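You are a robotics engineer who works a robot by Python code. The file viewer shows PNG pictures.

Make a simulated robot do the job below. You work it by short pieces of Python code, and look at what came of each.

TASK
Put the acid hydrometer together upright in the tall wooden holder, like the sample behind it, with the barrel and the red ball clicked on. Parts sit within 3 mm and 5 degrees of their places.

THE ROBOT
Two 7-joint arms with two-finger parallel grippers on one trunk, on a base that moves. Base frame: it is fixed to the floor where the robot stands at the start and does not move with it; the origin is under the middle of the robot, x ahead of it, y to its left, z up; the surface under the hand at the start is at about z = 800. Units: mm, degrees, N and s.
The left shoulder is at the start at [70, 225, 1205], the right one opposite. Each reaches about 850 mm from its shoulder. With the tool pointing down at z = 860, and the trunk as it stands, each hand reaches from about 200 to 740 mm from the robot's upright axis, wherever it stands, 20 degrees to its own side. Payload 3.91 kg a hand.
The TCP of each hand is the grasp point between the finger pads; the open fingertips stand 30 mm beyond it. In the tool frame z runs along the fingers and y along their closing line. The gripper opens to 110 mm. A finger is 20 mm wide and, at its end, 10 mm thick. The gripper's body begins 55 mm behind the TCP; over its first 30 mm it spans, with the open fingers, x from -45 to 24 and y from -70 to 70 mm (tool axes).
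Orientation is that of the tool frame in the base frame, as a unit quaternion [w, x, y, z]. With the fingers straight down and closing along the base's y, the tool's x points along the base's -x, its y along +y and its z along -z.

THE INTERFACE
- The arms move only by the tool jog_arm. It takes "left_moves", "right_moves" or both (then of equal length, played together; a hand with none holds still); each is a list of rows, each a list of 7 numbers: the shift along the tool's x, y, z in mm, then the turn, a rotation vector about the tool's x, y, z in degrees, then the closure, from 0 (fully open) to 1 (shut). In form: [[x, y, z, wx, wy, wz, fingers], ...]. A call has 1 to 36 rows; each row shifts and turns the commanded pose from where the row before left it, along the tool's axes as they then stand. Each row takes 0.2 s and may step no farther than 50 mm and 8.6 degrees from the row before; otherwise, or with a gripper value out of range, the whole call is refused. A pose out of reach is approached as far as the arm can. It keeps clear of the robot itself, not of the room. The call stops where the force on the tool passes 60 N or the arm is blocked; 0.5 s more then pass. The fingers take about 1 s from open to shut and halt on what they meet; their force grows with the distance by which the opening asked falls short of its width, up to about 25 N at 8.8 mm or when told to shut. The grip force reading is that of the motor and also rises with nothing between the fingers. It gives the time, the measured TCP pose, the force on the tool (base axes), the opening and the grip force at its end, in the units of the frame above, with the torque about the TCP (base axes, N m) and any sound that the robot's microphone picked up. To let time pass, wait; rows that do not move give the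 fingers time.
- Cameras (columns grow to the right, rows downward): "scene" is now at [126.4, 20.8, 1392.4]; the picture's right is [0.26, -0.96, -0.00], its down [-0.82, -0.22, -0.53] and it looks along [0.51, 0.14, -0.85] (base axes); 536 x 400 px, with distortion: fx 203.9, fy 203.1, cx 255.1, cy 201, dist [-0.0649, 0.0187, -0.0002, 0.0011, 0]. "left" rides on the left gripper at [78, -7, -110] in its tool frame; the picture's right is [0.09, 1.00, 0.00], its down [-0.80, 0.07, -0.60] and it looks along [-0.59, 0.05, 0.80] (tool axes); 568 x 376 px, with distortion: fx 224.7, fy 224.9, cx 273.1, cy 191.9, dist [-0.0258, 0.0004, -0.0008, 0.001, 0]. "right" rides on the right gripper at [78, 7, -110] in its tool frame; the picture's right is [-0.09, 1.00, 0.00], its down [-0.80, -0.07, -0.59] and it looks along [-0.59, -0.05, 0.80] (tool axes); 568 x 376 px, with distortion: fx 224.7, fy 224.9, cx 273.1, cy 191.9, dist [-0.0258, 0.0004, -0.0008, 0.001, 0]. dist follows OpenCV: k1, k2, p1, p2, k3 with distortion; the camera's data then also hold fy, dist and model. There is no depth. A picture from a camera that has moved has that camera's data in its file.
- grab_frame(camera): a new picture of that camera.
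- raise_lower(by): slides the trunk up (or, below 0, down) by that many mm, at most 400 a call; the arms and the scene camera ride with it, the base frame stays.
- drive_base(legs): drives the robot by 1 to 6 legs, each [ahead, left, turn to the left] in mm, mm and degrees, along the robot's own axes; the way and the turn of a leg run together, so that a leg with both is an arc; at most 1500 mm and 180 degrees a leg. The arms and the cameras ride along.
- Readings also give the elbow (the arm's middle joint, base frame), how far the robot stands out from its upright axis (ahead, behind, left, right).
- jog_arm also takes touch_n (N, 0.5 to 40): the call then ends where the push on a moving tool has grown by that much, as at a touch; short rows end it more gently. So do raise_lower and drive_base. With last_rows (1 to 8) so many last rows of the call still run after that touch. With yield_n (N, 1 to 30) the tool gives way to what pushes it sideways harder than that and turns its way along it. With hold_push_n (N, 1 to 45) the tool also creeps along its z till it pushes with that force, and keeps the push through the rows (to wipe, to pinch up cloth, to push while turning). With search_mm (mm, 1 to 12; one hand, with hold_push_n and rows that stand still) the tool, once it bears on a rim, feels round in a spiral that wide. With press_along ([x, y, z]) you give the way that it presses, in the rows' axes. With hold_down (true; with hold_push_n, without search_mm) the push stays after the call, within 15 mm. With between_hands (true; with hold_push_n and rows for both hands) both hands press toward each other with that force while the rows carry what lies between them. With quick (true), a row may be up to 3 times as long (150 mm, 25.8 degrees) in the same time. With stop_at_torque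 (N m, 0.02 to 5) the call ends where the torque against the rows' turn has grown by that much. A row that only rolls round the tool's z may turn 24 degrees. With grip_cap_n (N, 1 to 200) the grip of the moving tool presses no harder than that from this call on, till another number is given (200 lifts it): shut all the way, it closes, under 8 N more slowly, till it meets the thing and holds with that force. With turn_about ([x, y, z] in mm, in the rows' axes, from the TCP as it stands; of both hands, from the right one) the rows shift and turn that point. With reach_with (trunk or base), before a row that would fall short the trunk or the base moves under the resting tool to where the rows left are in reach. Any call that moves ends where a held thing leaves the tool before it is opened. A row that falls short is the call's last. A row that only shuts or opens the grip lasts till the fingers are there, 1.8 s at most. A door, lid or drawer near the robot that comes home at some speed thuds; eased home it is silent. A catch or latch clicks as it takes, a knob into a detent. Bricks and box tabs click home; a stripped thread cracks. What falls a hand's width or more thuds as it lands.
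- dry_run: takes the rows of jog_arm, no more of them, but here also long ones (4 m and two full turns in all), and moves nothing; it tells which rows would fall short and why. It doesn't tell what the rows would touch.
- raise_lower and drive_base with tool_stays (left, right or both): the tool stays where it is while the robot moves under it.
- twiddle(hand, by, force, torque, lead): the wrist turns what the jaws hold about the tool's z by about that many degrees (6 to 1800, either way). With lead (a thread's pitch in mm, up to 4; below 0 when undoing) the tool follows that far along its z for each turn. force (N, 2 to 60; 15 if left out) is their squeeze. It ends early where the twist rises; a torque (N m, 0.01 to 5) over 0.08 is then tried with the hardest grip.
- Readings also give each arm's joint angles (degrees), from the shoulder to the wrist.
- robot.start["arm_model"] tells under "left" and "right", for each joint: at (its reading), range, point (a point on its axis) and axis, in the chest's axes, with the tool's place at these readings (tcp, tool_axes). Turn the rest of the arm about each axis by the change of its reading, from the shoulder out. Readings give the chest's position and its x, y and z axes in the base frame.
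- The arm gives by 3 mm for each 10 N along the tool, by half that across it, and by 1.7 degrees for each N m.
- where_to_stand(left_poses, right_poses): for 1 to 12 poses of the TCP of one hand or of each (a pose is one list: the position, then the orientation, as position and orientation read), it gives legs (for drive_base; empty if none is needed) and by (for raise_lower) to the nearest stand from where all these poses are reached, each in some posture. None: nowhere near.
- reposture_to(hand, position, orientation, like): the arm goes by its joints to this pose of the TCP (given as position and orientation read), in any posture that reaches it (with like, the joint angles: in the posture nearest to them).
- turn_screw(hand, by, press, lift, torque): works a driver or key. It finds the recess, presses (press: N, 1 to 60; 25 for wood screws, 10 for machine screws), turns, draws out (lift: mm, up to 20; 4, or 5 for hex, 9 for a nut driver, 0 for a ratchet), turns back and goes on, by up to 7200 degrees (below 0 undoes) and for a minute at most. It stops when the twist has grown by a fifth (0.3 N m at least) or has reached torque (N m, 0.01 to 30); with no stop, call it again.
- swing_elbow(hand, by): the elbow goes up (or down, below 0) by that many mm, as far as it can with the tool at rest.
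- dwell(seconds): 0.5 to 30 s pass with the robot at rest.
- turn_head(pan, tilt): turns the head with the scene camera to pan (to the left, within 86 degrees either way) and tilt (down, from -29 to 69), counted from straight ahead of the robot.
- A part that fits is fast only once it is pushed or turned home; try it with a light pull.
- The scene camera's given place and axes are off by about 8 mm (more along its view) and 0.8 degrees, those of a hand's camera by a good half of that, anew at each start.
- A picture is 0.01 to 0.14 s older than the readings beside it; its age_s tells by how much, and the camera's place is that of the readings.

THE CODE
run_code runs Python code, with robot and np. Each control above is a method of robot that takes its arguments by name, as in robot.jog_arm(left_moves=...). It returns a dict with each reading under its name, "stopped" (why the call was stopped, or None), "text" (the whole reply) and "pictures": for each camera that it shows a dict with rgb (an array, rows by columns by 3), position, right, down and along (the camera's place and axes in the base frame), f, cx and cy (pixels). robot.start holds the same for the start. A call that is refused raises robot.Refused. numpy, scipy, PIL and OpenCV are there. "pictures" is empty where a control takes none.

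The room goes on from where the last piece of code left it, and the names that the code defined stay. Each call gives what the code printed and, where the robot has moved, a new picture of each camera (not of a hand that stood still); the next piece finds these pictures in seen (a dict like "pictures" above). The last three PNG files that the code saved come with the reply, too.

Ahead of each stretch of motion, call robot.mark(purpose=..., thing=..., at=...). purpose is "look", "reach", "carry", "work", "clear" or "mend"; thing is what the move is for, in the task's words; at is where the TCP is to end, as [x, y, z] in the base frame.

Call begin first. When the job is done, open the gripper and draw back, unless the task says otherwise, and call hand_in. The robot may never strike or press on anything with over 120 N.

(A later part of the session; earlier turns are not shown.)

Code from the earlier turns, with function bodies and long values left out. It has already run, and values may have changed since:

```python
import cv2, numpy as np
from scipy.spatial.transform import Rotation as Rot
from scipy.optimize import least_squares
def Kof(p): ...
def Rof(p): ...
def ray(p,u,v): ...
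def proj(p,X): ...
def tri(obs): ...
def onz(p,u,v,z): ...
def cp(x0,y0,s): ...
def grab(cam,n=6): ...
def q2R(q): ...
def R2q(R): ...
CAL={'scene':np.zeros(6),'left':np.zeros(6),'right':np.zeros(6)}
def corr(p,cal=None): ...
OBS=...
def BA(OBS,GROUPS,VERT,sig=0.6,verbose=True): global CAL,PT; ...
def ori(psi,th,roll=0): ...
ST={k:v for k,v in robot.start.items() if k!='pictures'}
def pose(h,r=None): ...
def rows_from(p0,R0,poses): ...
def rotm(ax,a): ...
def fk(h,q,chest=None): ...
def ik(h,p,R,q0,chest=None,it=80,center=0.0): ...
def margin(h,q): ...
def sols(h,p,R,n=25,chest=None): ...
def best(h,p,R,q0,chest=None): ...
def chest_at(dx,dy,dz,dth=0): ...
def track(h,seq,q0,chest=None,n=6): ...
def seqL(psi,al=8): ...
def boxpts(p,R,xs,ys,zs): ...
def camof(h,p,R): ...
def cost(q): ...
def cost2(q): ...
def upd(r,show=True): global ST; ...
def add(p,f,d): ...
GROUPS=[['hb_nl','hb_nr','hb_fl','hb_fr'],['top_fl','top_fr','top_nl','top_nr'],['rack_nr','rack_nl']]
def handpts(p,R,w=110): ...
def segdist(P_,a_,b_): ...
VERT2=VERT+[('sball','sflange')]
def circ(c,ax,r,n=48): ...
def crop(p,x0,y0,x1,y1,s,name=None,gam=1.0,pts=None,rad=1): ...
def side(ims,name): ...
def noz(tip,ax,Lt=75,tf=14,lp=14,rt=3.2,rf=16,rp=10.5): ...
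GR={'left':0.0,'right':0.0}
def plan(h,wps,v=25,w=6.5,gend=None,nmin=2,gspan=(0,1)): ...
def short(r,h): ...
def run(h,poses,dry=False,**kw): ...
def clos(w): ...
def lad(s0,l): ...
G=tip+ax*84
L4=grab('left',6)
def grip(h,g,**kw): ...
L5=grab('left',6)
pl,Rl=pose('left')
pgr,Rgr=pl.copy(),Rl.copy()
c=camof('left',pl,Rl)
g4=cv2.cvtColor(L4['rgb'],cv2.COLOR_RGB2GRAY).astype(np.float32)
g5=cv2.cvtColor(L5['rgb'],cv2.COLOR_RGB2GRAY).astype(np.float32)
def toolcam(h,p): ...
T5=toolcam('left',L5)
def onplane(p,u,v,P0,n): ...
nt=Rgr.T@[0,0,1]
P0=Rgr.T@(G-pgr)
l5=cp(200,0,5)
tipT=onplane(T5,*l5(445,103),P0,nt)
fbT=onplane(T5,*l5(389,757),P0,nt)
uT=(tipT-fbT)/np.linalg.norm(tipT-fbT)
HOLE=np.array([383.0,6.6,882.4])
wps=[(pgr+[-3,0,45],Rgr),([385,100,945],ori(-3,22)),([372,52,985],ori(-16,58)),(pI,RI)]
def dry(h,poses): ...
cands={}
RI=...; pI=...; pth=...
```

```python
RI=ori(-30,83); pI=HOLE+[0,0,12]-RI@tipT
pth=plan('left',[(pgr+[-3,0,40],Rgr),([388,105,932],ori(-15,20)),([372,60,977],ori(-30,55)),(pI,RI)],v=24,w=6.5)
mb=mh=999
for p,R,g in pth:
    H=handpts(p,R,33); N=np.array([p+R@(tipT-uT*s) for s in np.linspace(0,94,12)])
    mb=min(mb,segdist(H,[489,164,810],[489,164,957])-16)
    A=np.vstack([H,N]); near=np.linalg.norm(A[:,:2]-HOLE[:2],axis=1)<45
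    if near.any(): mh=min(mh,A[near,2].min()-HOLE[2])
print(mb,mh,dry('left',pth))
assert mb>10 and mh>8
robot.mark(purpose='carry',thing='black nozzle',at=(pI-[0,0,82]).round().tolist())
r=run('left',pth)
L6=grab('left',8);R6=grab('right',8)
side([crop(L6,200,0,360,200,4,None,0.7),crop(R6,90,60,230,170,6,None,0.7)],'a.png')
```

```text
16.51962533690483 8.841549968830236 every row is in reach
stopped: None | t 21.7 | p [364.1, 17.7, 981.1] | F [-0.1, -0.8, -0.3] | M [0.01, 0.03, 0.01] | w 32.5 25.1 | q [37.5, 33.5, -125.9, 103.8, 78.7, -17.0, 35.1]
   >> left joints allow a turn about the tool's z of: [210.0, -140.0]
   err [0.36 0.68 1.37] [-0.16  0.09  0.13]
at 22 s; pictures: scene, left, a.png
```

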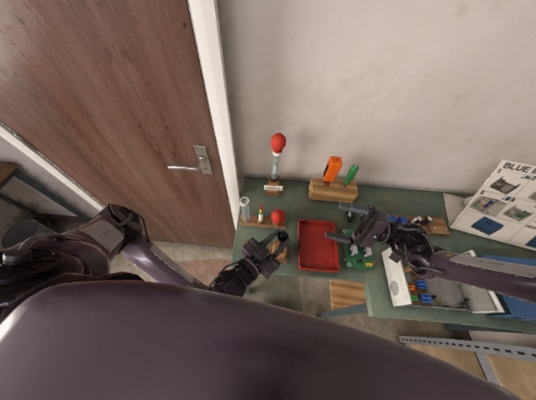

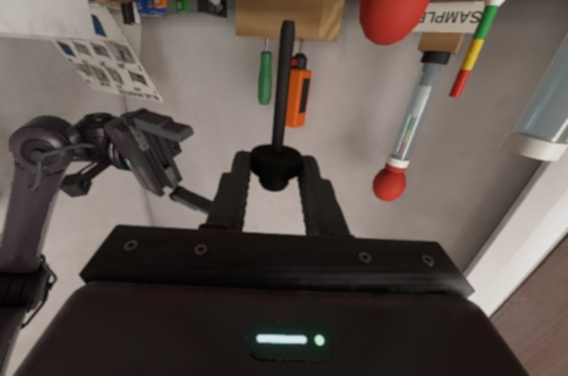

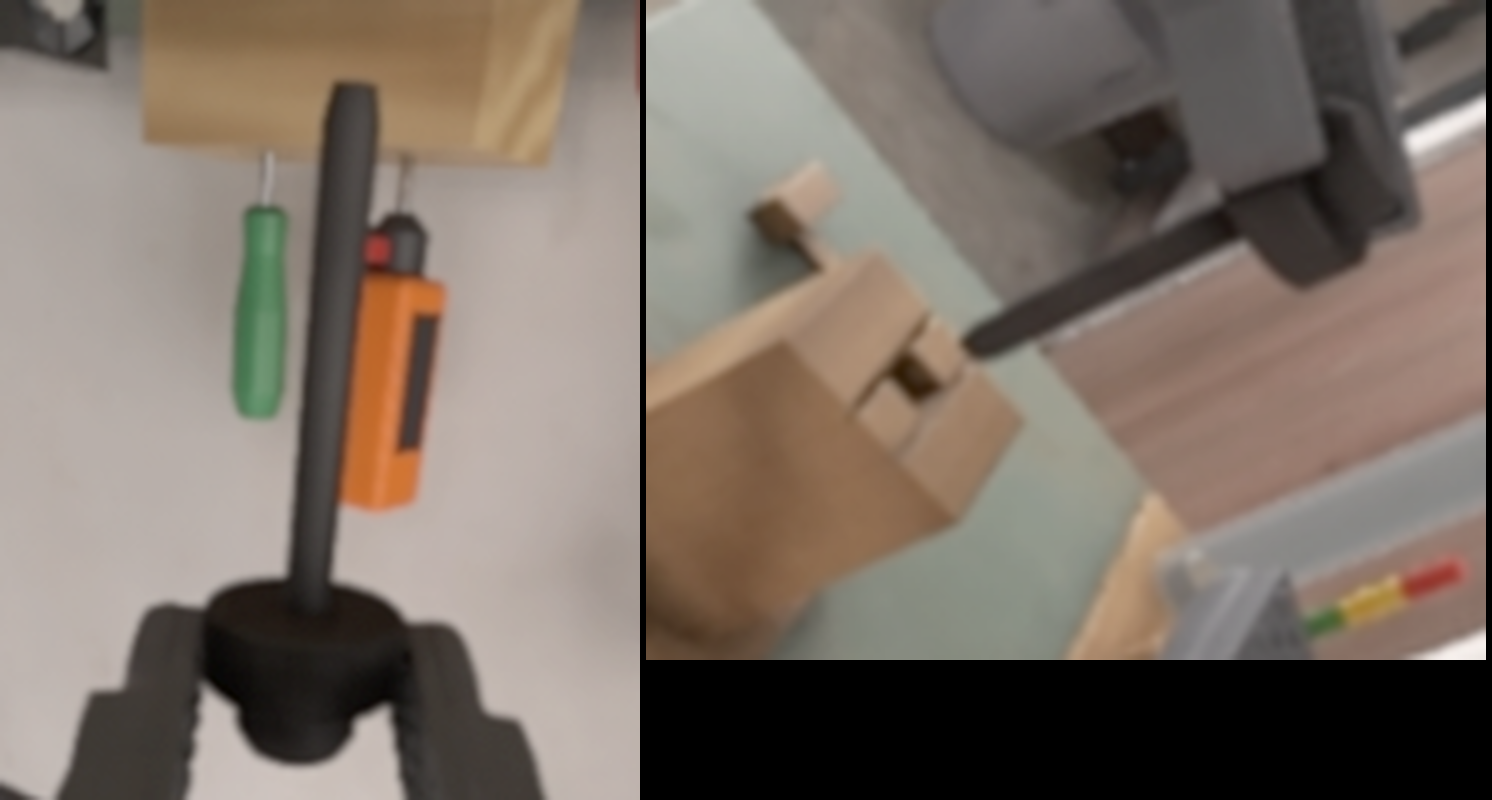

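```python
pl,Rl=pose('left'); tipW=pl+Rl@tipT; fbW=pl+Rl@fbT; print(tipW,fbW)
S6=grab('scene',8)
C=corr(R6)
pts=[HOLE,tipW,fbW]+[PT[k] for k in GROUPS[1]]+[PT['barreltop'],PT['floattop']]
print(proj(C,pts))
crop(C,105,95,165,155,16,'a.png',0.7,pts,2)
crop(C,150,70,250,165,10,'b.png',0.55,pts,2)
crop(corr(L6),340,0,568,210,5,'c.png',0.7,[PT['ball'],PT['barreltop'],PT['floattop'],PT['sball'],PT['sflange']],2)
```

```text
[383.25   7.08 895.77] [383.5    7.45 965.85]
[[135.76 121.84]
 [144.55 117.74]
 [192.74  94.55]
 [153.9  128.19]
 [142.53 145.5 ]
 [129.29  98.9 ]
 [113.9  114.76]
 [241.69 130.51]
 [226.09 153.08]]
at 22 s; pictures: a.png, b.png, c.png
```

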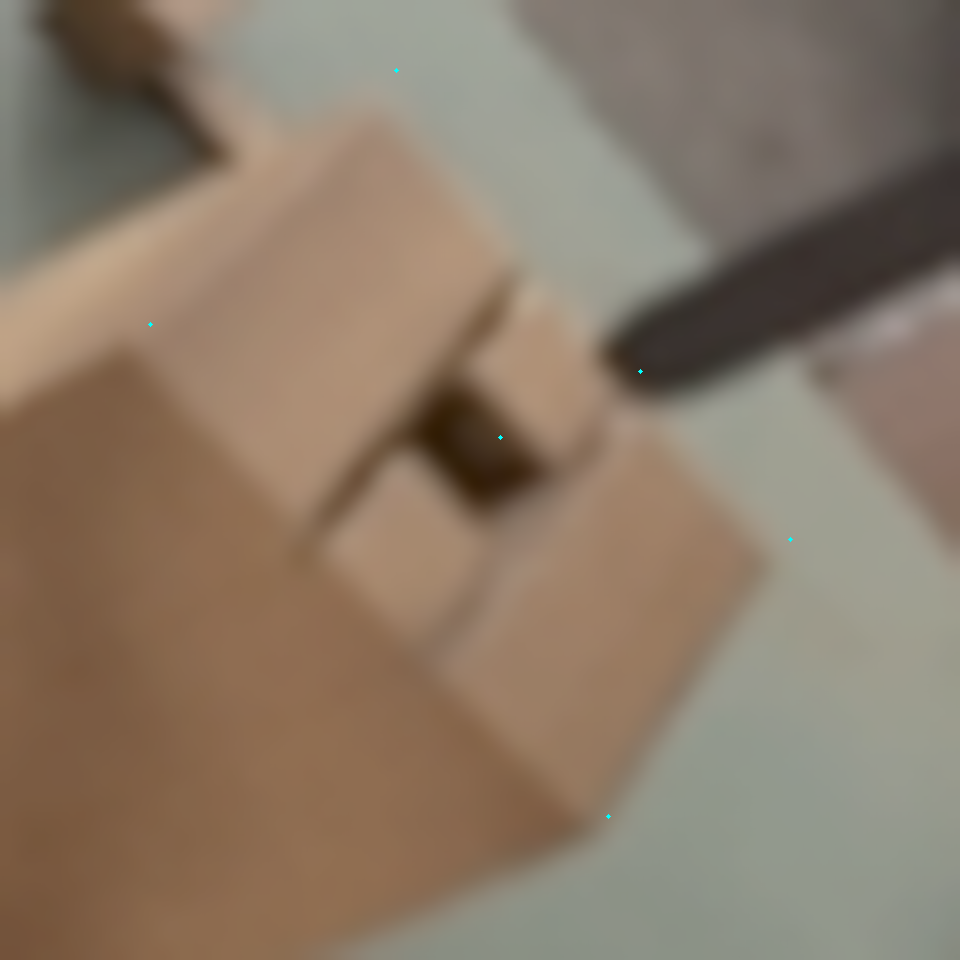

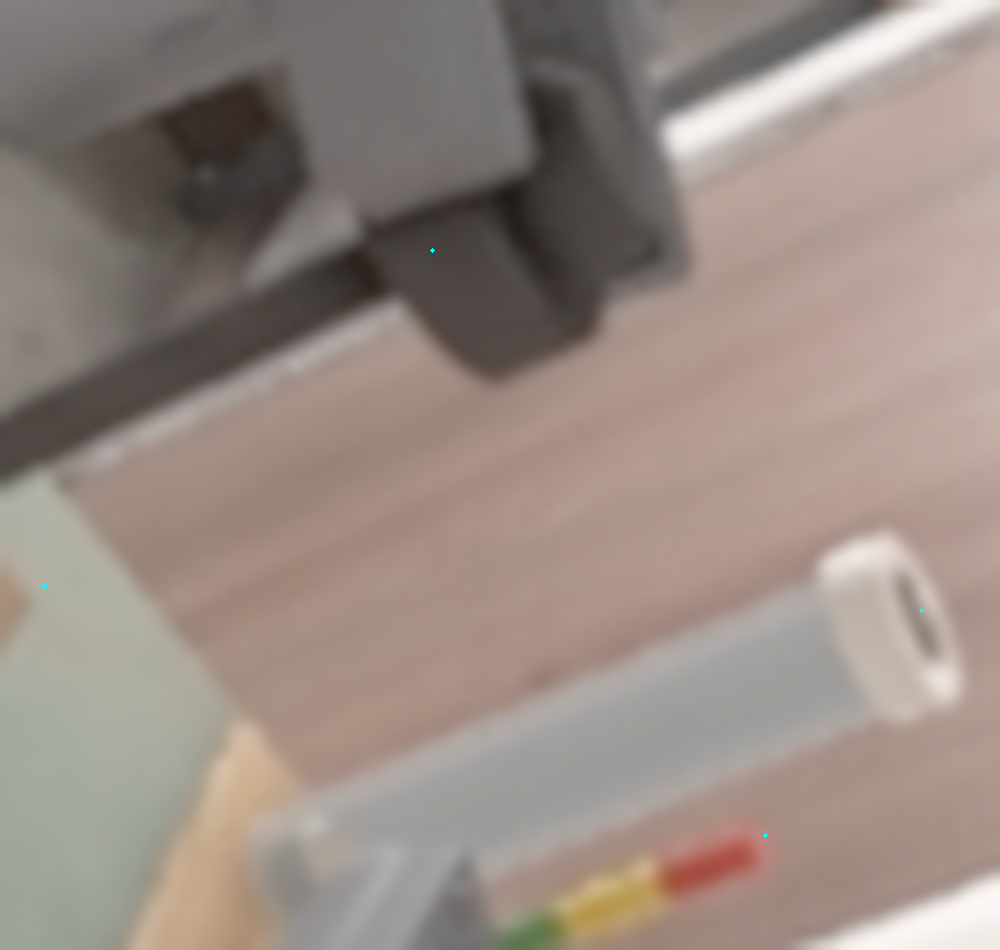

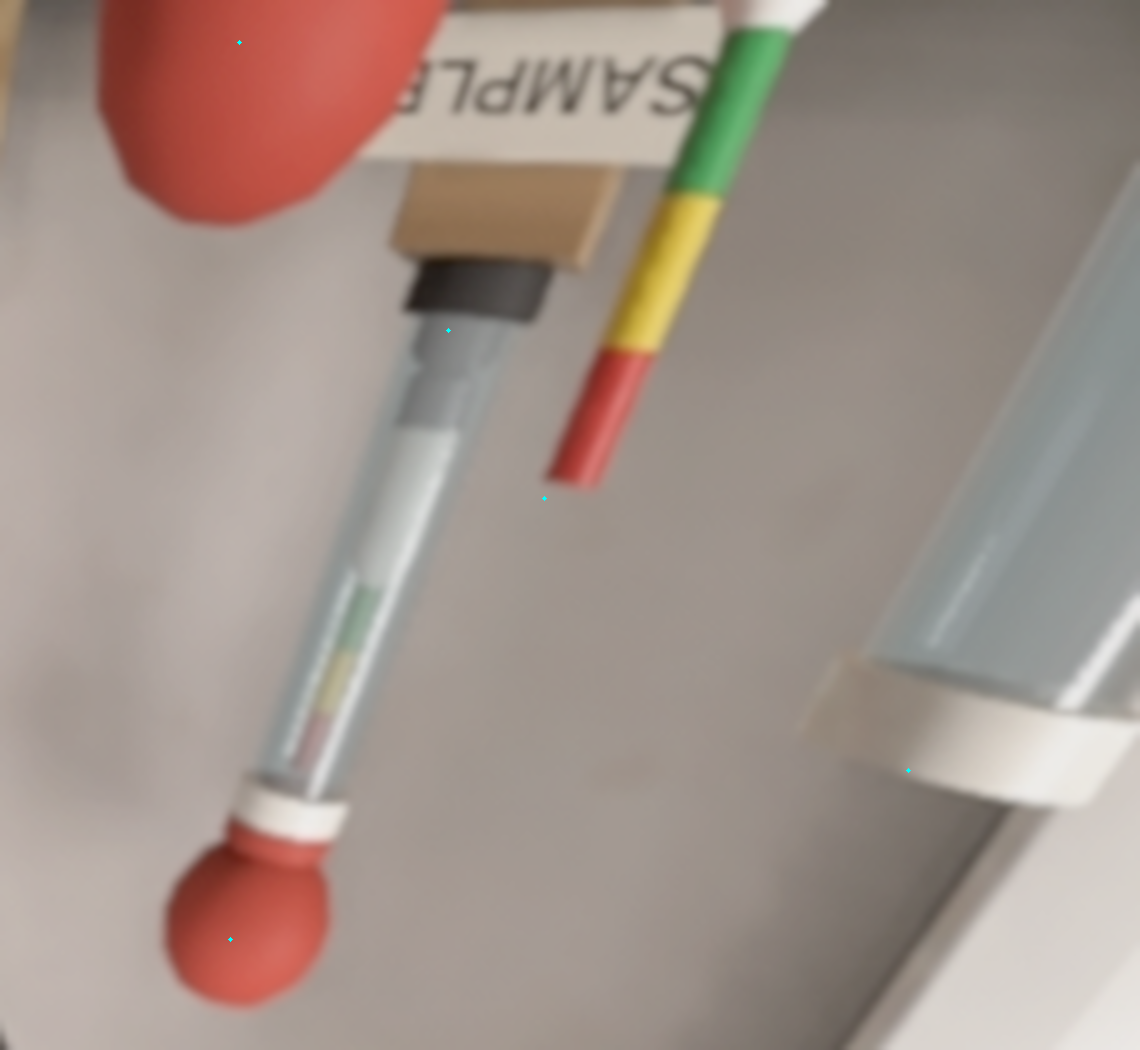

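```python
VN={}
def corr(p,cal=None,vn=None):
    c=(cal or CAL)[p['cam']]; q=dict(p); R=Rof(p)
    U,_,Vt=np.linalg.svd(R); R=U@Vt
    n=(VN if vn is None else vn).get(id(p),np.zeros(6)); c=c+n
    q['position']=np.array(p['position'])+R.T@c[:3]
    q['right'],q['down'],q['along']=Rot.from_rotvec(np.radians(c[3:])).as_matrix()@R; return q
def fproj(p,X):
    c=(X-p['position'])@Rof(p).T; x,y=c[:,0]/c[:,2],c[:,1]/c[:,2]; r2=x*x+y*y; k1,k2,p1,p2,_=p['dist']; f=1+k1*r2+k2*r2*r2
    return np.stack([(x*f+2*p1*x*y+p2*(r2+2*x*x))*p['f']+p['cx'],(y*f+p1*(r2+2*y*y)+2*p2*x*y)*p['fy']+p['cy']],1)
PRI={}
def BA(OBS,GROUPS,VERT,sig=0.45,show=None,diffs=()):
    global CAL,PT,VN
    names=list(OBS); X0=[PT[k] if k in PT else (PRI[k][0] if k in PRI else tri([(corr(p),u,v) for p,u,v in OBS[k]])[0]) for k in names]
    cams=['scene','left','right']; views={}
    for i,k in enumerate(names):
        for p,u,v in OBS[k]: views.setdefault(id(p),[p,[],[]]); views[id(p)][1].append(i); views[id(p)][2].append((u,v))
    vid=list(views); nv=len(vid); o=18+6*nv; ix={k:i for i,k in enumerate(names)}
    def f(x):
        cal={c:x[6*i:6*i+6] for i,c in enumerate(cams)}; vn={v:x[18+6*i:24+6*i] for i,v in enumerate(vid)}; X=x[o:].reshape(-1,3); r=[]
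        for v in vid:
            p,idx,uv=views[v]; r.append(((fproj(corr(p,cal,vn),X[idx])-uv)/sig).ravel())
            r.append(vn[v]/np.array([1,1,1,.25,.25,.25]))
        for c in cams: r.append(cal[c]/((1 if c=='scene' else .55)*np.array([4,4,7,.5,.5,.5])))
        for g in GROUPS: z=X[[ix[k] for k in g],2]; r.append((z-z.mean())/0.2)
        for k1,k2 in VERT: r.append((X[ix[k1]]-X[ix[k2]])[:2]/0.5)
        for k,(m,sd) in PRI.items():
            if k in ix: r.append((X[ix[k]]-m)/sd)
        return np.concatenate(r)
    x0=np.concatenate([CAL[c] for c in cams]+[VN.get(v,np.zeros(6)) for v in vid]+X0)
    s=least_squares(f,x0,loss='soft_l1',f_scale=2,x_scale='jac')
    CAL={c:s.x[6*i:6*i+6] for i,c in enumerate(cams)}; VN={v:s.x[18+6*i:24+6*i] for i,v in enumerate(vid)}; PT=dict(zip(names,s.x[o:].reshape(-1,3)))
    Cv=np.linalg.inv(s.jac.T@s.jac); sd=np.sqrt(np.diag(Cv)); print('cost',round(s.cost,1),'n',len(s.fun)-len(s.x),{c:CAL[c].round(2).tolist() for c in cams})
    for k in (names if show is None else show):
        i=ix[k]; print(k,PT[k],sd[o+3*i:o+3+3*i],[tuple(np.round(proj(corr(p),PT[k])[0]-[u,v],1).tolist()) for p,u,v in OBS[k]])
    for k1,k2 in diffs:
        A=np.zeros((3,len(s.x))); A[:,o+3*ix[k1]:o+3*ix[k1]+3]=np.eye(3); A[:,o+3*ix[k2]:o+3*ix[k2]+3]=-np.eye(3)
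        print(k1,'-',k2,PT[k1]-PT[k2],'+-',np.sqrt(np.diag(A@Cv@A.T)))
ra=cp(105,95,16); rb=cp(150,70,10); lc=cp(340,0,5)
add(R6,ra,{'hole':(467,452),'top_nl':(376,100),'top_nr':(128,345),'top_fr':(592,835),'top_fl':(775,568),'tip6':(624,377)})
add(R6,rb,{'barreltop':(917,615),'floattop':(757,846)})
add(L6,lc,{'floattop':(571,484),'sball':(247,920),'sflange':(469,314)})
add(L6,l5,{'tip6':(445,103)})
crop(corr(S6),255,215,305,270,16,'a.png',0.6,[pl+Rl@(tipT-uT*94)]+[PT[k] for k in GROUPS[1]],2)
BA(OBS,GROUPS,VERT2,show=['hole','tip6','floattop','barreltop','ball','sball','sflange']+GROUPS[1],diffs=[('tip6','hole')])
print(np.mean([PT[k] for k in GROUPS[1]],0),VN[id(L6)],VN[id(R6)])
```

```text
cost 53.9 n 160 {'scene': [-1.25, -1.36, 0.57, -0.4, 0.19, -0.33], 'left': [0.6, -0.87, 0.97, 0.02, 0.06, -0.34], 'right': [1.33, 2.31, -3.2, 0.01, 0.35, -0.09]}
hole [384.18   6.78 880.29] [1.42 1.38 1.09] [(0.7, 0.0), (0.1, 0.1), (-0.0, -0.2), (0.4, 0.8), (0.0, -0.0), (0.4, 0.1), (0.3, -1.0), (0.3, 0.1)]
tip6 [384.13   7.38 894.97] [1.42 1.6  1.1 ] [(0.0, -0.0), (-0.0, -0.0)]
floattop [499.85 105.02 924.67] [1.39 1.45 1.24] [(-0.0, 0.1), (0.0, 0.0), (0.1, -0.1), (-0.1, 0.2), (0.0, 0.2), (-0.1, -0.0), (0.0, -0.0)]
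barreltop [489.16 163.45 954.34] [1.41 1.52 1.37] [(-0.5, 0.6), (-0.3, 0.2), (0.2, -0.2), (-0.4, 0.1), (-0.2, 0.2), (-0.3, 0.2)]
ball [509.31  38.65 861.56] [1.62 1.58 1.79] [(0.0, -0.4), (0.1, -0.5), (0.0, 0.1), (-0.2, 0.1), (0.1, 0.1)]
sball [ 675.19   90.43 1082.54] [2.72 1.77 1.97] [(0.0, -0.4), (-0.1, 0.7), (-0.2, 0.2)]
sflange [675.08  90.36 892.35] [2.75 1.76 1.92] [(-0.2, -0.2), (0.1, -0.3), (0.0, -0.1)]
top_fl [403.05  31.05 880.8 ] [1.39 1.37 1.04] [(0.9, -0.9), (-0.5, 1.0), (0.6, -0.4), (-0.1, 0.3), (0.2, -0.2), (0.3, 0.2), (-0.1, -0.1), (-0.1, -0.5)]
top_fr [410.02 -11.55 880.81] [1.42 1.39 1.03] [(-0.3, 0.3), (0.1, -0.4), (0.1, 0.2), (0.3, -0.6), (0.3, -0.3), (-0.1, 0.2), (-0.1, 0.1)]
top_nl [359.91  24.37 880.76] [1.39 1.38 1.03] [(0.2, 0.1), (-0.1, -0.2), (-0.3, -0.2), (-0.1, 0.6), (-0.0, -0.1), (0.0, -0.4)]
top_nr [367.45 -18.06 880.76] [1.42 1.38 1.03] [(0.1, -0.4), (-0.3, 0.1), (-0.1, -0.9), (-0.0, 0.2), (0.1, 0.3)]
tip6 - hole [-0.05  0.6  14.68] +- [0.58 1.12 0.82]
[385.11   6.45 880.78] [-0.27 -0.01 -0.17 -0.    0.11 -0.03] [ 0.08 -0.2   0.38 -0.05  0.09 -0.09]
at 22 s; pictures: a.png
```

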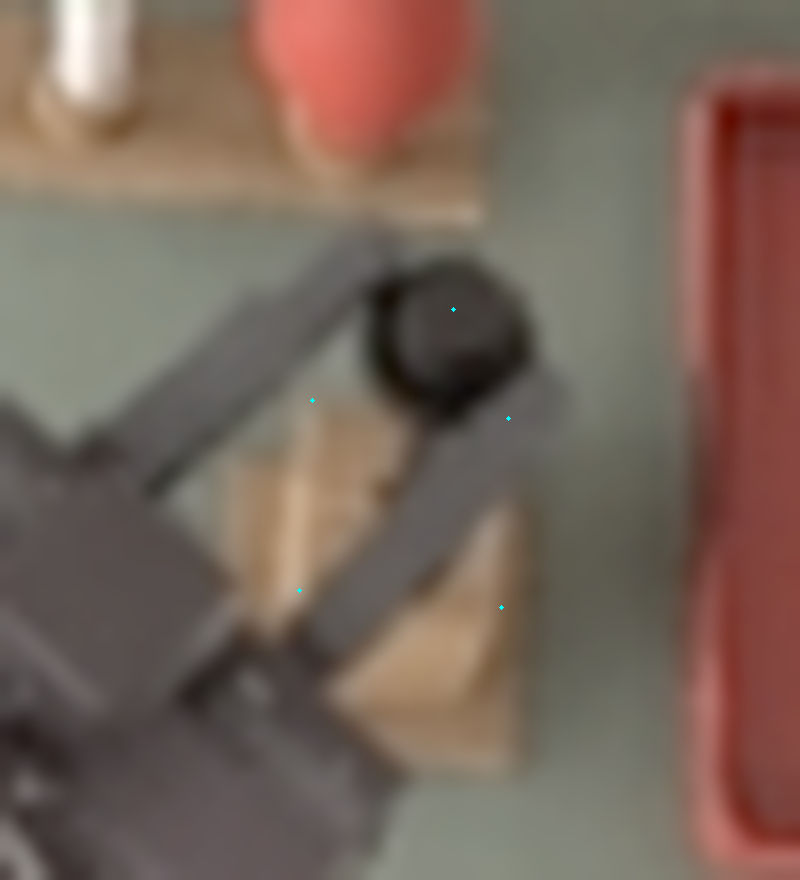

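```python
pl,Rl=pose('left')
r=run('left',plan('left',[(pl+[0.7,-0.8,-8],Rl),(pl+[0.7,-0.8,-40],Rl)],v=8),touch_n=3)
L7=grab('left',6);R7=grab('right',6)
side([crop(L7,180,0,380,200,4,None,0.7),crop(R7,90,60,230,170,6,None,0.7)],'a.png')
```

```text
stopped: None | t 23.9 | p [363.6, 17.4, 940.8] | F [0.2, 0.8, 0.5] | M [0.05, -0.01, -0.01] | w 32.5 24.6 | q [26.5, 33.7, -114.0, 95.5, 71.2, -9.5, 36.9]
   >> left joints allow a turn about the tool's z of: [210.0, -190.0]
   err [-1.2  0.5 -0.3] [ 0.12 -0.2   0.14]
at 24 s; pictures: scene, left, a.png
```

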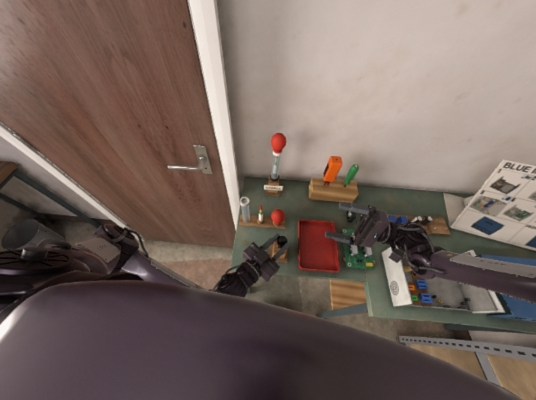

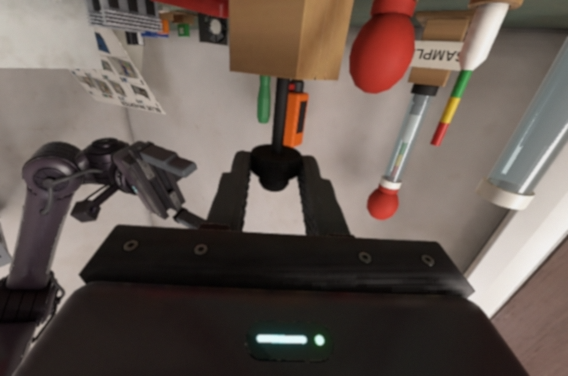

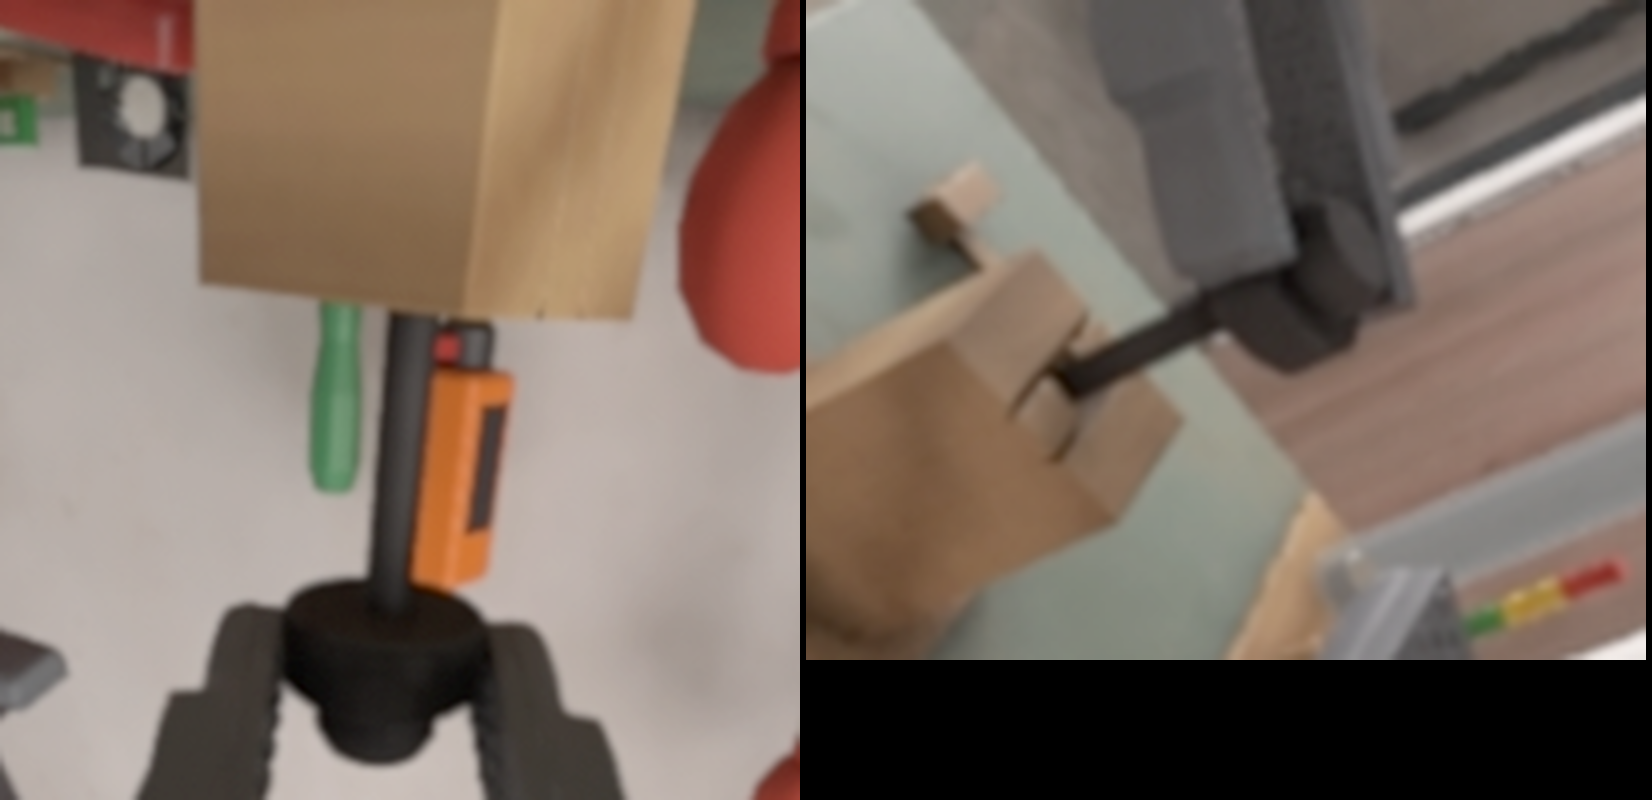

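```python
pl,Rl=pose('left')
r=run('left',plan('left',[(pl+[0,0,-46],Rl)],v=7),touch_n=3)
L8=grab('left',6);R8=grab('right',6)
side([crop(L8,180,0,380,200,4,None,0.7),crop(R8,90,60,230,170,6,None,0.7)],'a.png')
crop(L8,330,0,568,260,4,'b.png',0.7)
```

```text
stopped: stopped in row 9 (left hand): the force on the tool changed by as much as was asked; the commanded pose now lies on the row's line, as far along as the tool got | t 26.7 | p [364.4, 15.7, 894.7] | F [0.8, -0.3, -0.5] | M [0.02, -0.12, 0.06] | w 32.5 25.1 | q [22.4, 29.3, -111.9, 83.8, 70.5, -5.8, 42.6]
   >> left joints allow a turn about the tool's z of: [220.0, -190.0] / stopped in row 9 (left hand): the force on the tool changed by as much as was asked; the commanded pose now lies on the row's line, as far along as the tool got
   err [ 0.8 -1.7 -0.1] [-0.04  0.18 -0.07]
at 27 s; pictures: scene, left, a.png, b.png
```

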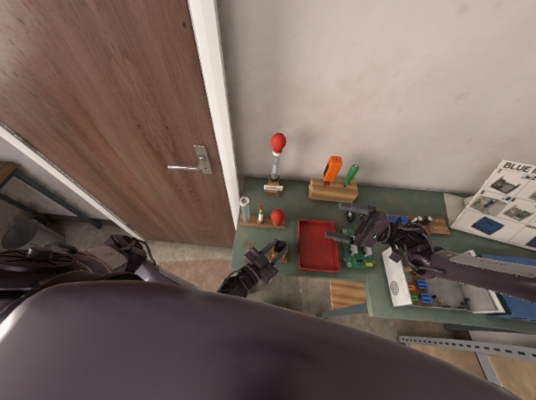

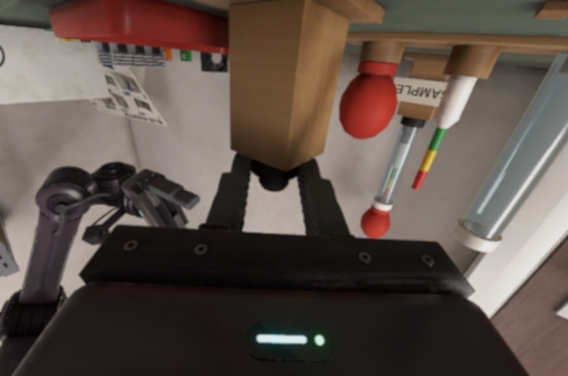

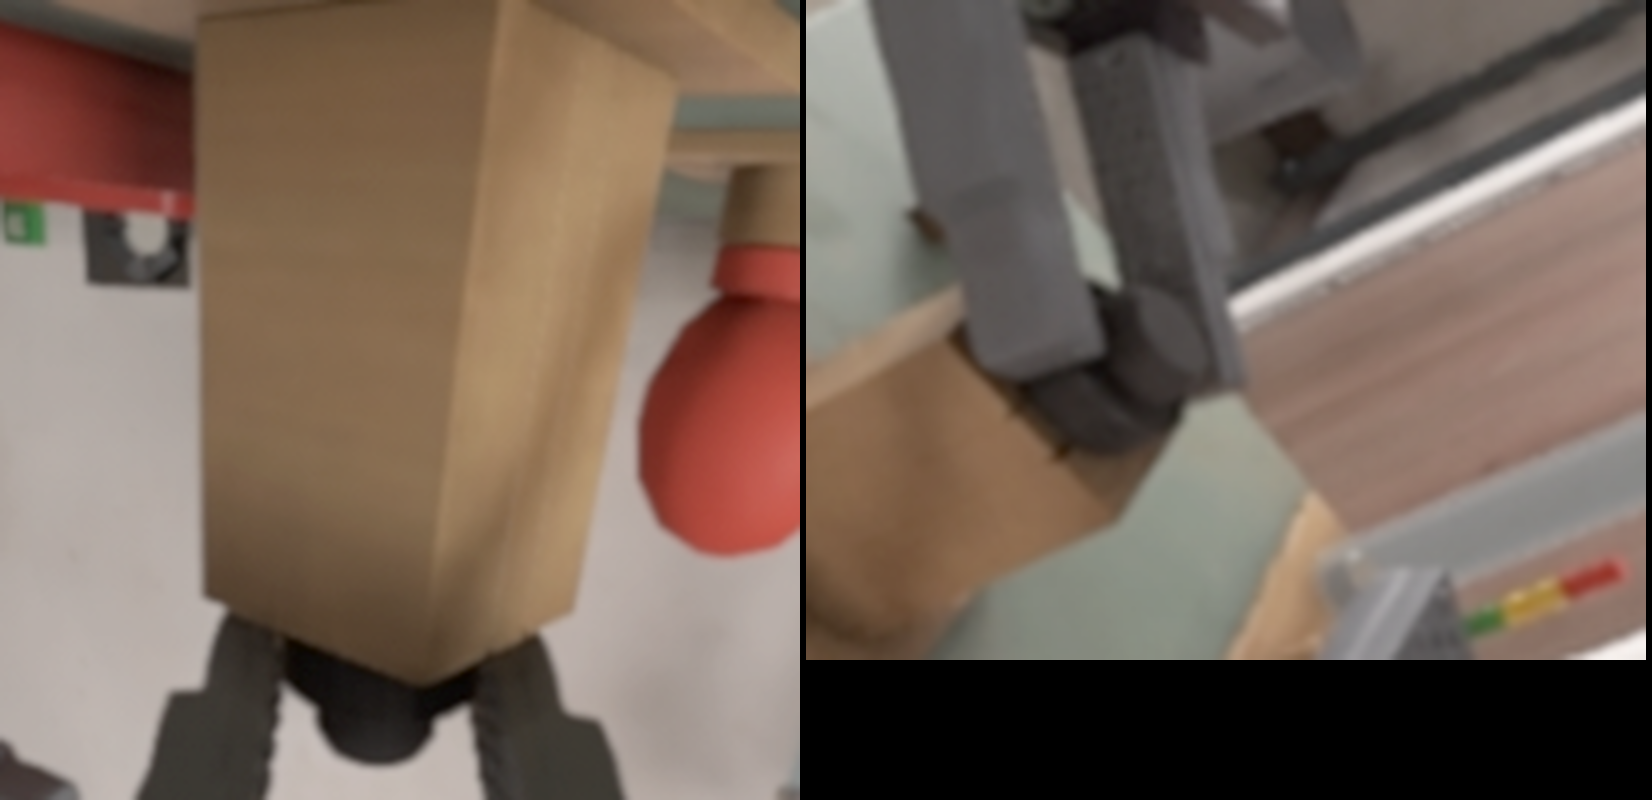

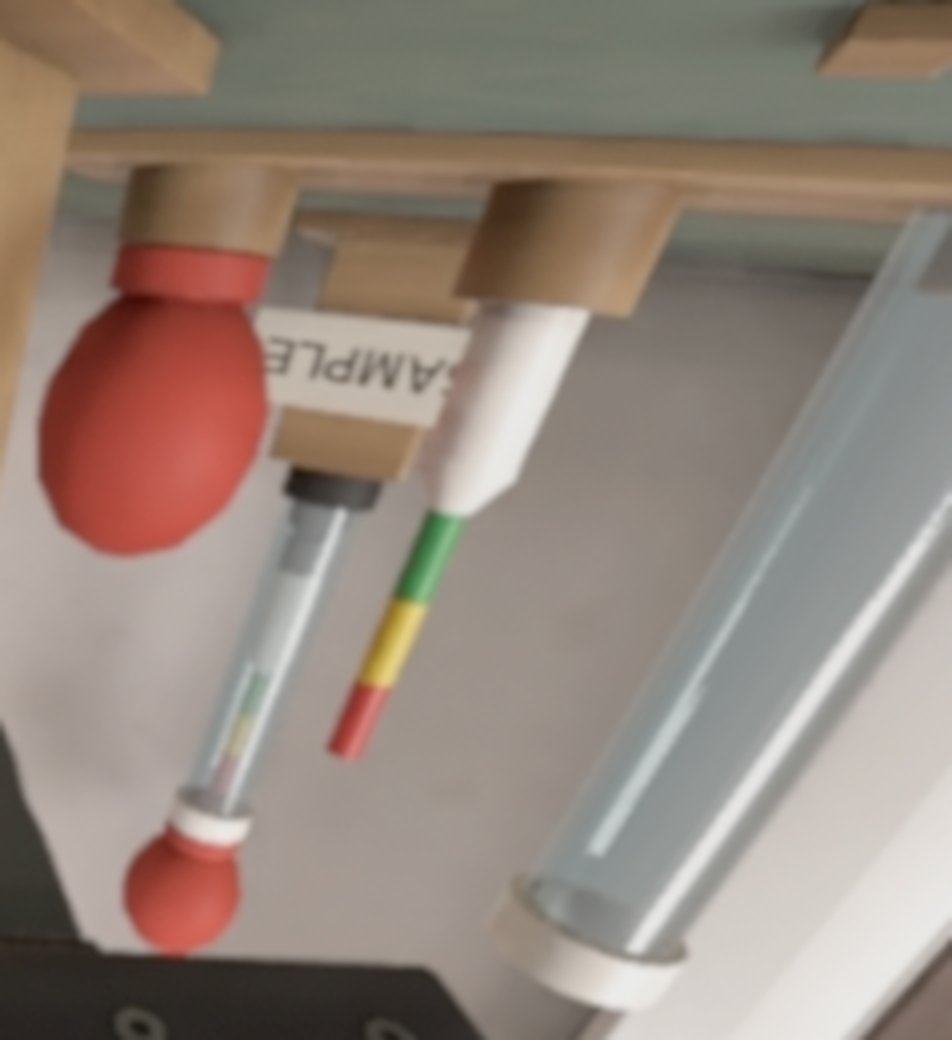

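```python
lb=cp(330,0,4)
add(L8,lb,{'floattop':(343,752),'sball':(182,890),'sflange':(330,500)})
add(L8,cp(180,0,4),{'top_nr':(206,595),'top_nl':(430,687),'top_fl':(573,611)})
add(L7,cp(180,0,4),{'top_nr':(201,281),'top_nl':(465,314),'top_fl':(633,319)})
add(L8,lb,{'barreltop':(572,962)})
OBS['barreltop'].pop()
BA(OBS,GROUPS,VERT2,show=['hole','floattop','barreltop','ball','sball','sflange']+GROUPS[1])
def rz(p,u,v,xy):
    o,d=ray(p,u,v); t=((np.array(xy[:2])-o[:2])@d[:2])/(d[:2]@d[:2]); X=o+t*d
    return round(float(np.cross(np.r_[d[:2]/np.linalg.norm(d[:2]),0],np.r_[X[:2]-xy[:2],0])[2]),1),round(float(X[2]),1)
C=corr(L8)
for nm,xy,pp in [('ball',PT['ball'],[(130,172),(298,180),(119,243),(279,255),(111,285),(258,303),(40,420),(268,410),(128,556)]),
  ('float',PT['floattop'],[(497,185),(682,195),(457,296),(630,316),(470,330),(586,318),(420,470),(520,482),(430,512),(466,518),(394,598),(428,603),(358,684),(390,688),(328,749),(360,758)]),
  ('barrel',PT['barreltop'],[(913,212),(950,225),(917,290),(700,590),(528,878),(680,945),(513,880),(688,958),(491,935),(652,1003)]),
  ('sample',PT['sflange'],[(291,470),(380,482),(285,492),(373,505),(288,570),(308,572),(250,672),(222,788),(177,796),(251,818),(170,822),(245,838),(124,890),(240,890),(178,952)])]:
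    print(nm,[rz(C,*lb(u,v),xy) for u,v in pp])
C=corr(L6)
print([rz(C,*lc(u,v),PT['sflange']) for u,v in [(420,260),(555,268),(404,308),(533,322),(398,425),(460,430),(362,585),(300,768),(245,778),(350,803),(230,817),(336,840),(222,843),(325,866),(166,920),(329,915),(238,1006)]])
crop(L8,390,110,430,150,20,'a.png',0.7)
crop(L6,410,40,460,100,16,'b.png',0.7)
```

```text
cost 61.9 n 178 {'scene': [-1.47, -1.57, 0.97, -0.41, 0.21, -0.33], 'left': [0.78, -0.8, 1.45, 0.08, 0.03, -0.37], 'right': [1.31, 2.42, -3.02, 0.02, 0.31, -0.08]}
hole [384.57   7.35 879.88] [0.88 1.33 0.92] [(0.7, 0.1), (0.2, 0.1), (-0.0, -0.2), (0.4, 0.8), (0.0, -0.0), (0.4, 0.1), (0.3, -1.0), (0.3, 0.1)]
floattop [500.25 105.17 924.73] [0.95 1.4  1.01] [(0.1, 0.1), (-0.2, 0.1), (0.2, -0.1), (-0.3, 0.2), (0.2, 0.2), (-0.0, -0.0), (-0.1, -0.2), (0.4, 0.2)]
barreltop [489.57 163.9  954.28] [0.96 1.47 1.24] [(-0.5, 0.5), (-0.2, 0.3), (0.2, -0.2), (-0.4, 0.1), (-0.1, 0.2), (-0.3, 0.2)]
ball [509.64  39.22 861.46] [1.17 1.53 1.67] [(0.0, -0.4), (0.1, -0.4), (0.0, 0.2), (-0.2, 0.0), (0.1, 0.1)]
sball [ 674.66   91.16 1082.79] [2.14 1.67 1.68] [(-0.1, -0.3), (-0.2, 0.7), (-0.1, 0.2), (-0.2, -0.0)]
sflange [674.51  91.06 893.14] [2.16 1.66 1.44] [(-0.2, -0.2), (0.1, -0.4), (0.1, 0.1), (-0.1, -0.3)]
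top_fl [403.47  31.68 880.36] [0.85 1.31 0.85] [(0.8, -0.9), (-0.4, 0.9), (0.7, -0.3), (-0.1, 0.3), (0.3, -0.2), (0.4, 0.2), (-0.1, -0.1), (-0.1, -0.5), (0.3, 0.3), (-0.5, -0.1)]
top_fr [410.43 -10.98 880.37] [0.88 1.33 0.84] [(-0.2, 0.3), (0.2, -0.4), (0.1, 0.2), (0.3, -0.6), (0.3, -0.3), (-0.1, 0.3), (-0.1, 0.1)]
top_nl [360.25  25.09 880.41] [0.84 1.31 0.84] [(0.3, 0.0), (-0.1, -0.2), (-0.3, -0.2), (-0.0, 0.6), (0.0, -0.1), (0.1, -0.4), (-0.9, -0.5), (0.5, 0.2)]
top_nr [367.82 -17.63 880.26] [0.87 1.34 0.83] [(0.0, -0.3), (-0.4, 0.1), (-0.2, -0.9), (-0.1, 0.2), (0.0, 0.4), (0.3, 0.3), (-0.1, -0.0)]
ball [(-19.1, 807.1), (15.6, 806.3), (-18.0, 821.0), (16.4, 820.5), (-17.6, 829.7), (15.1, 830.2), (-27.1, 861.2), (24.1, 851.8), (2.5, 891.4)]
float [(-14.9, 805.9), (13.5, 805.8), (-14.4, 825.1), (14.2, 825.4), (-9.9, 830.8), (7.8, 826.5), (-8.7, 858.3), (9.2, 857.1), (-3.8, 866.3), (3.0, 866.1), (-3.6, 885.8), (3.0, 885.1), (-3.3, 907.3), (3.1, 906.1), (-3.6, 925.1), (3.5, 924.8)]
barrel [(-15.5, 805.9), (-10.4, 807.4), (-9.8, 816.9), (-15.0, 870.6), (-14.8, 940.3), (13.9, 940.1), (-17.1, 942.2), (16.2, 941.9), (-15.2, 957.6), (16.0, 955.1)]
sample [(-16.6, 885.2), (14.2, 883.8), (-16.0, 893.6), (14.9, 892.3), (-5.2, 922.8), (2.0, 921.9), (-5.3, 968.0), (0.7, 1024.0), (-16.1, 1034.7), (16.5, 1033.5), (-15.2, 1049.0), (17.4, 1044.2), (-24.6, 1093.6), (23.9, 1070.7), (9.1, 1117.6)]
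[(-16.5, 881.2), (15.7, 880.9), (-16.5, 892.9), (15.4, 893.7), (-7.9, 922.2), (7.9, 921.6), (-2.4, 966.7), (-1.0, 1025.6), (-15.9, 1033.0), (16.8, 1032.8), (-16.4, 1047.4), (17.0, 1046.0), (-16.0, 1057.1), (16.9, 1055.6), (-25.3, 1090.5), (23.7, 1071.7), (7.5, 1115.4)]
at 27 s; pictures: a.png, b.png
```

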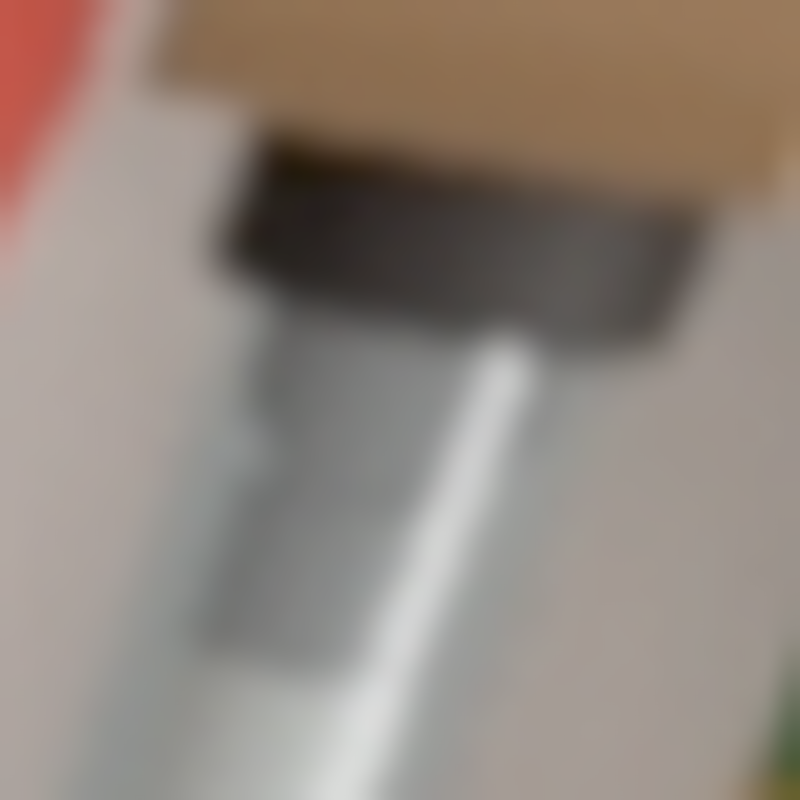

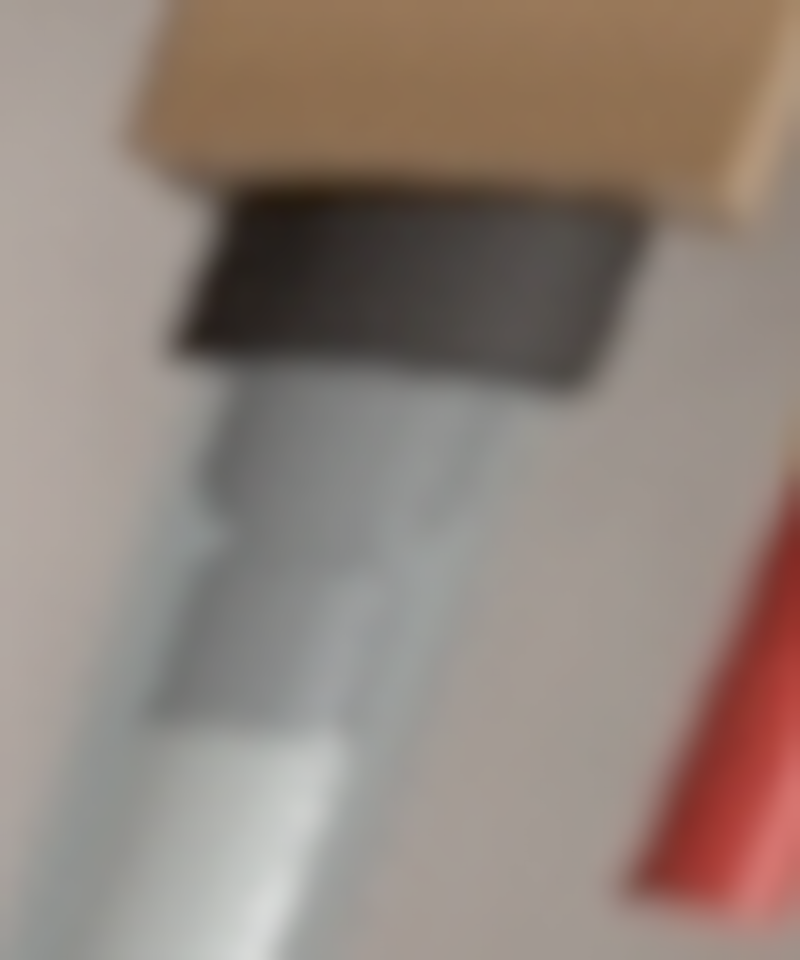

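```python
pl,Rl=pose('left'); AXIS=(pl+Rl@fbT); print('flange bottom',AXIS)
BAR=np.array([489.6,163.9,955.5]); FLO=np.array([500.2,105.2,925]); BAL=np.array([509.6,39.2,859])
GR['left']=clos(62)
for psi in (-30,-45):
  RB=ori(psi,0)
  for nm,mid in {'a':[([372,70,985],ori(-40,50)),([440,140,1025],ori(psi,12))],'b':[([380,80,990],ori(-30,45)),([450,145,1025],ori(psi,10))],'c':[([372,70,975],ori(-55,55)),([440,140,1025],ori(-55,15))]}.items():
    pth=plan('left',[(pl+[-12,7,35],Rl)]+mid+[(BAR+[0,0,55],RB)],v=28,w=7); cands[psi,nm]=pth
    print(psi,nm,len(pth),dry('left',pth+[(BAR,RB,1),(BAR+[0,0,110],RB,1),([385,7,1075],RB,1),([385,7,1040],RB,1),([385,7,1100],RB,1),(FLO+[0,0,80],RB,1),(FLO+[0,0,15],RB,1),([470,80,1150],RB,1),([385,7,1190],RB,1),([385,7,1070],RB,1),(BAL+[0,0,200],RB,1),(BAL+[0,0,15],RB,1)]))
GR['left']=1.0
```

```text
flange bottom [383.82   5.5  879.44]
-30 a 16 every row is in reach
-30 b 16 every row is in reach
-30 c 19 every row is in reach
-45 a 16 every row is in reach
-45 b 16 every row is in reach
-45 c 17 every row is in reach
at 27 s; pictures: scene
```

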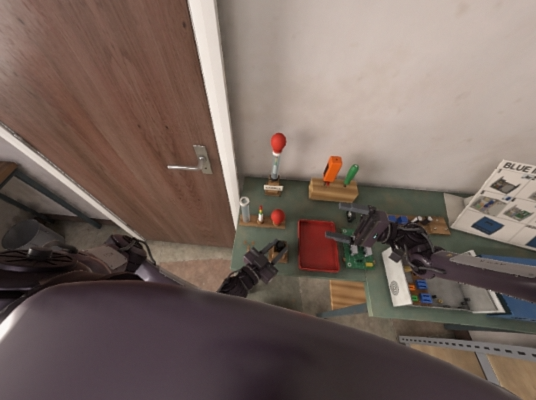

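```python
RB=ori(-30,0)
robot.mark(purpose='clear',thing='black nozzle',at=(pl+[-12,7,35]).round().tolist())
grip('left',clos(58))
pl,Rl=pose('left')
pth=plan('left',[(pl+[-10,6,35],Rl),([380,80,990],ori(-30,45)),([450,145,1022],ori(-30,10)),(BAR+[0,0,52],RB)],v=28,w=7)
mb=min(segdist(handpts(p,R,58),[489,164,810],BAR)-16 for p,R,g in pth); mf=min(segdist(handpts(p,R,58),[500,105,810],FLO)-4 for p,R,g in pth)
print(mb,mf,dry('left',pth)); assert mb>10 and mf>10
robot.mark(purpose='reach',thing='barrel',at=(BAR+[0,0,0]).round().tolist())
r=run('left',pth)
L9=grab('left',8);R9=grab('right',8)
pts=np.vstack([circ(BAR,[0,0,1],16.5),circ(BAR-[0,0,149.5],[0,0,1],14.3)])
side([crop(corr(L9),210,50,340,200,6,None,0.7,pts),crop(R9,105,95,175,155,12,None,0.55)],'a.png')
```

```text
stopped: None | t 27.7 | p [364.8, 15.7, 894.7] | F [0.3, -0.8, -0.3] | M [0.0, 0.01, -0.03] | w 57.4 0.1 | q [22.5, 29.4, -111.9, 83.7, 70.4, -5.9, 42.6]
   >> left joints allow a turn about the tool's z of: [220.0, -190.0]
18.18893955254275 55.923083497277425 every row is in reach
stopped: None | t 31.4 | p [488.0, 164.7, 1008.9] | F [0.6, -0.6, -1.1] | M [-0.01, 0.0, 0.01] | w 57.4 0.0 | q [82.6, 37.3, -98.4, 92.2, -77.0, -6.4, 114.6]
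   >> left joints allow a turn about the tool's z of: [300.0, -60.0]
   err [-1.6  0.8  1.4] [-0.25 -0.05 -0.13]
at 31 s; pictures: scene, left, a.png
```

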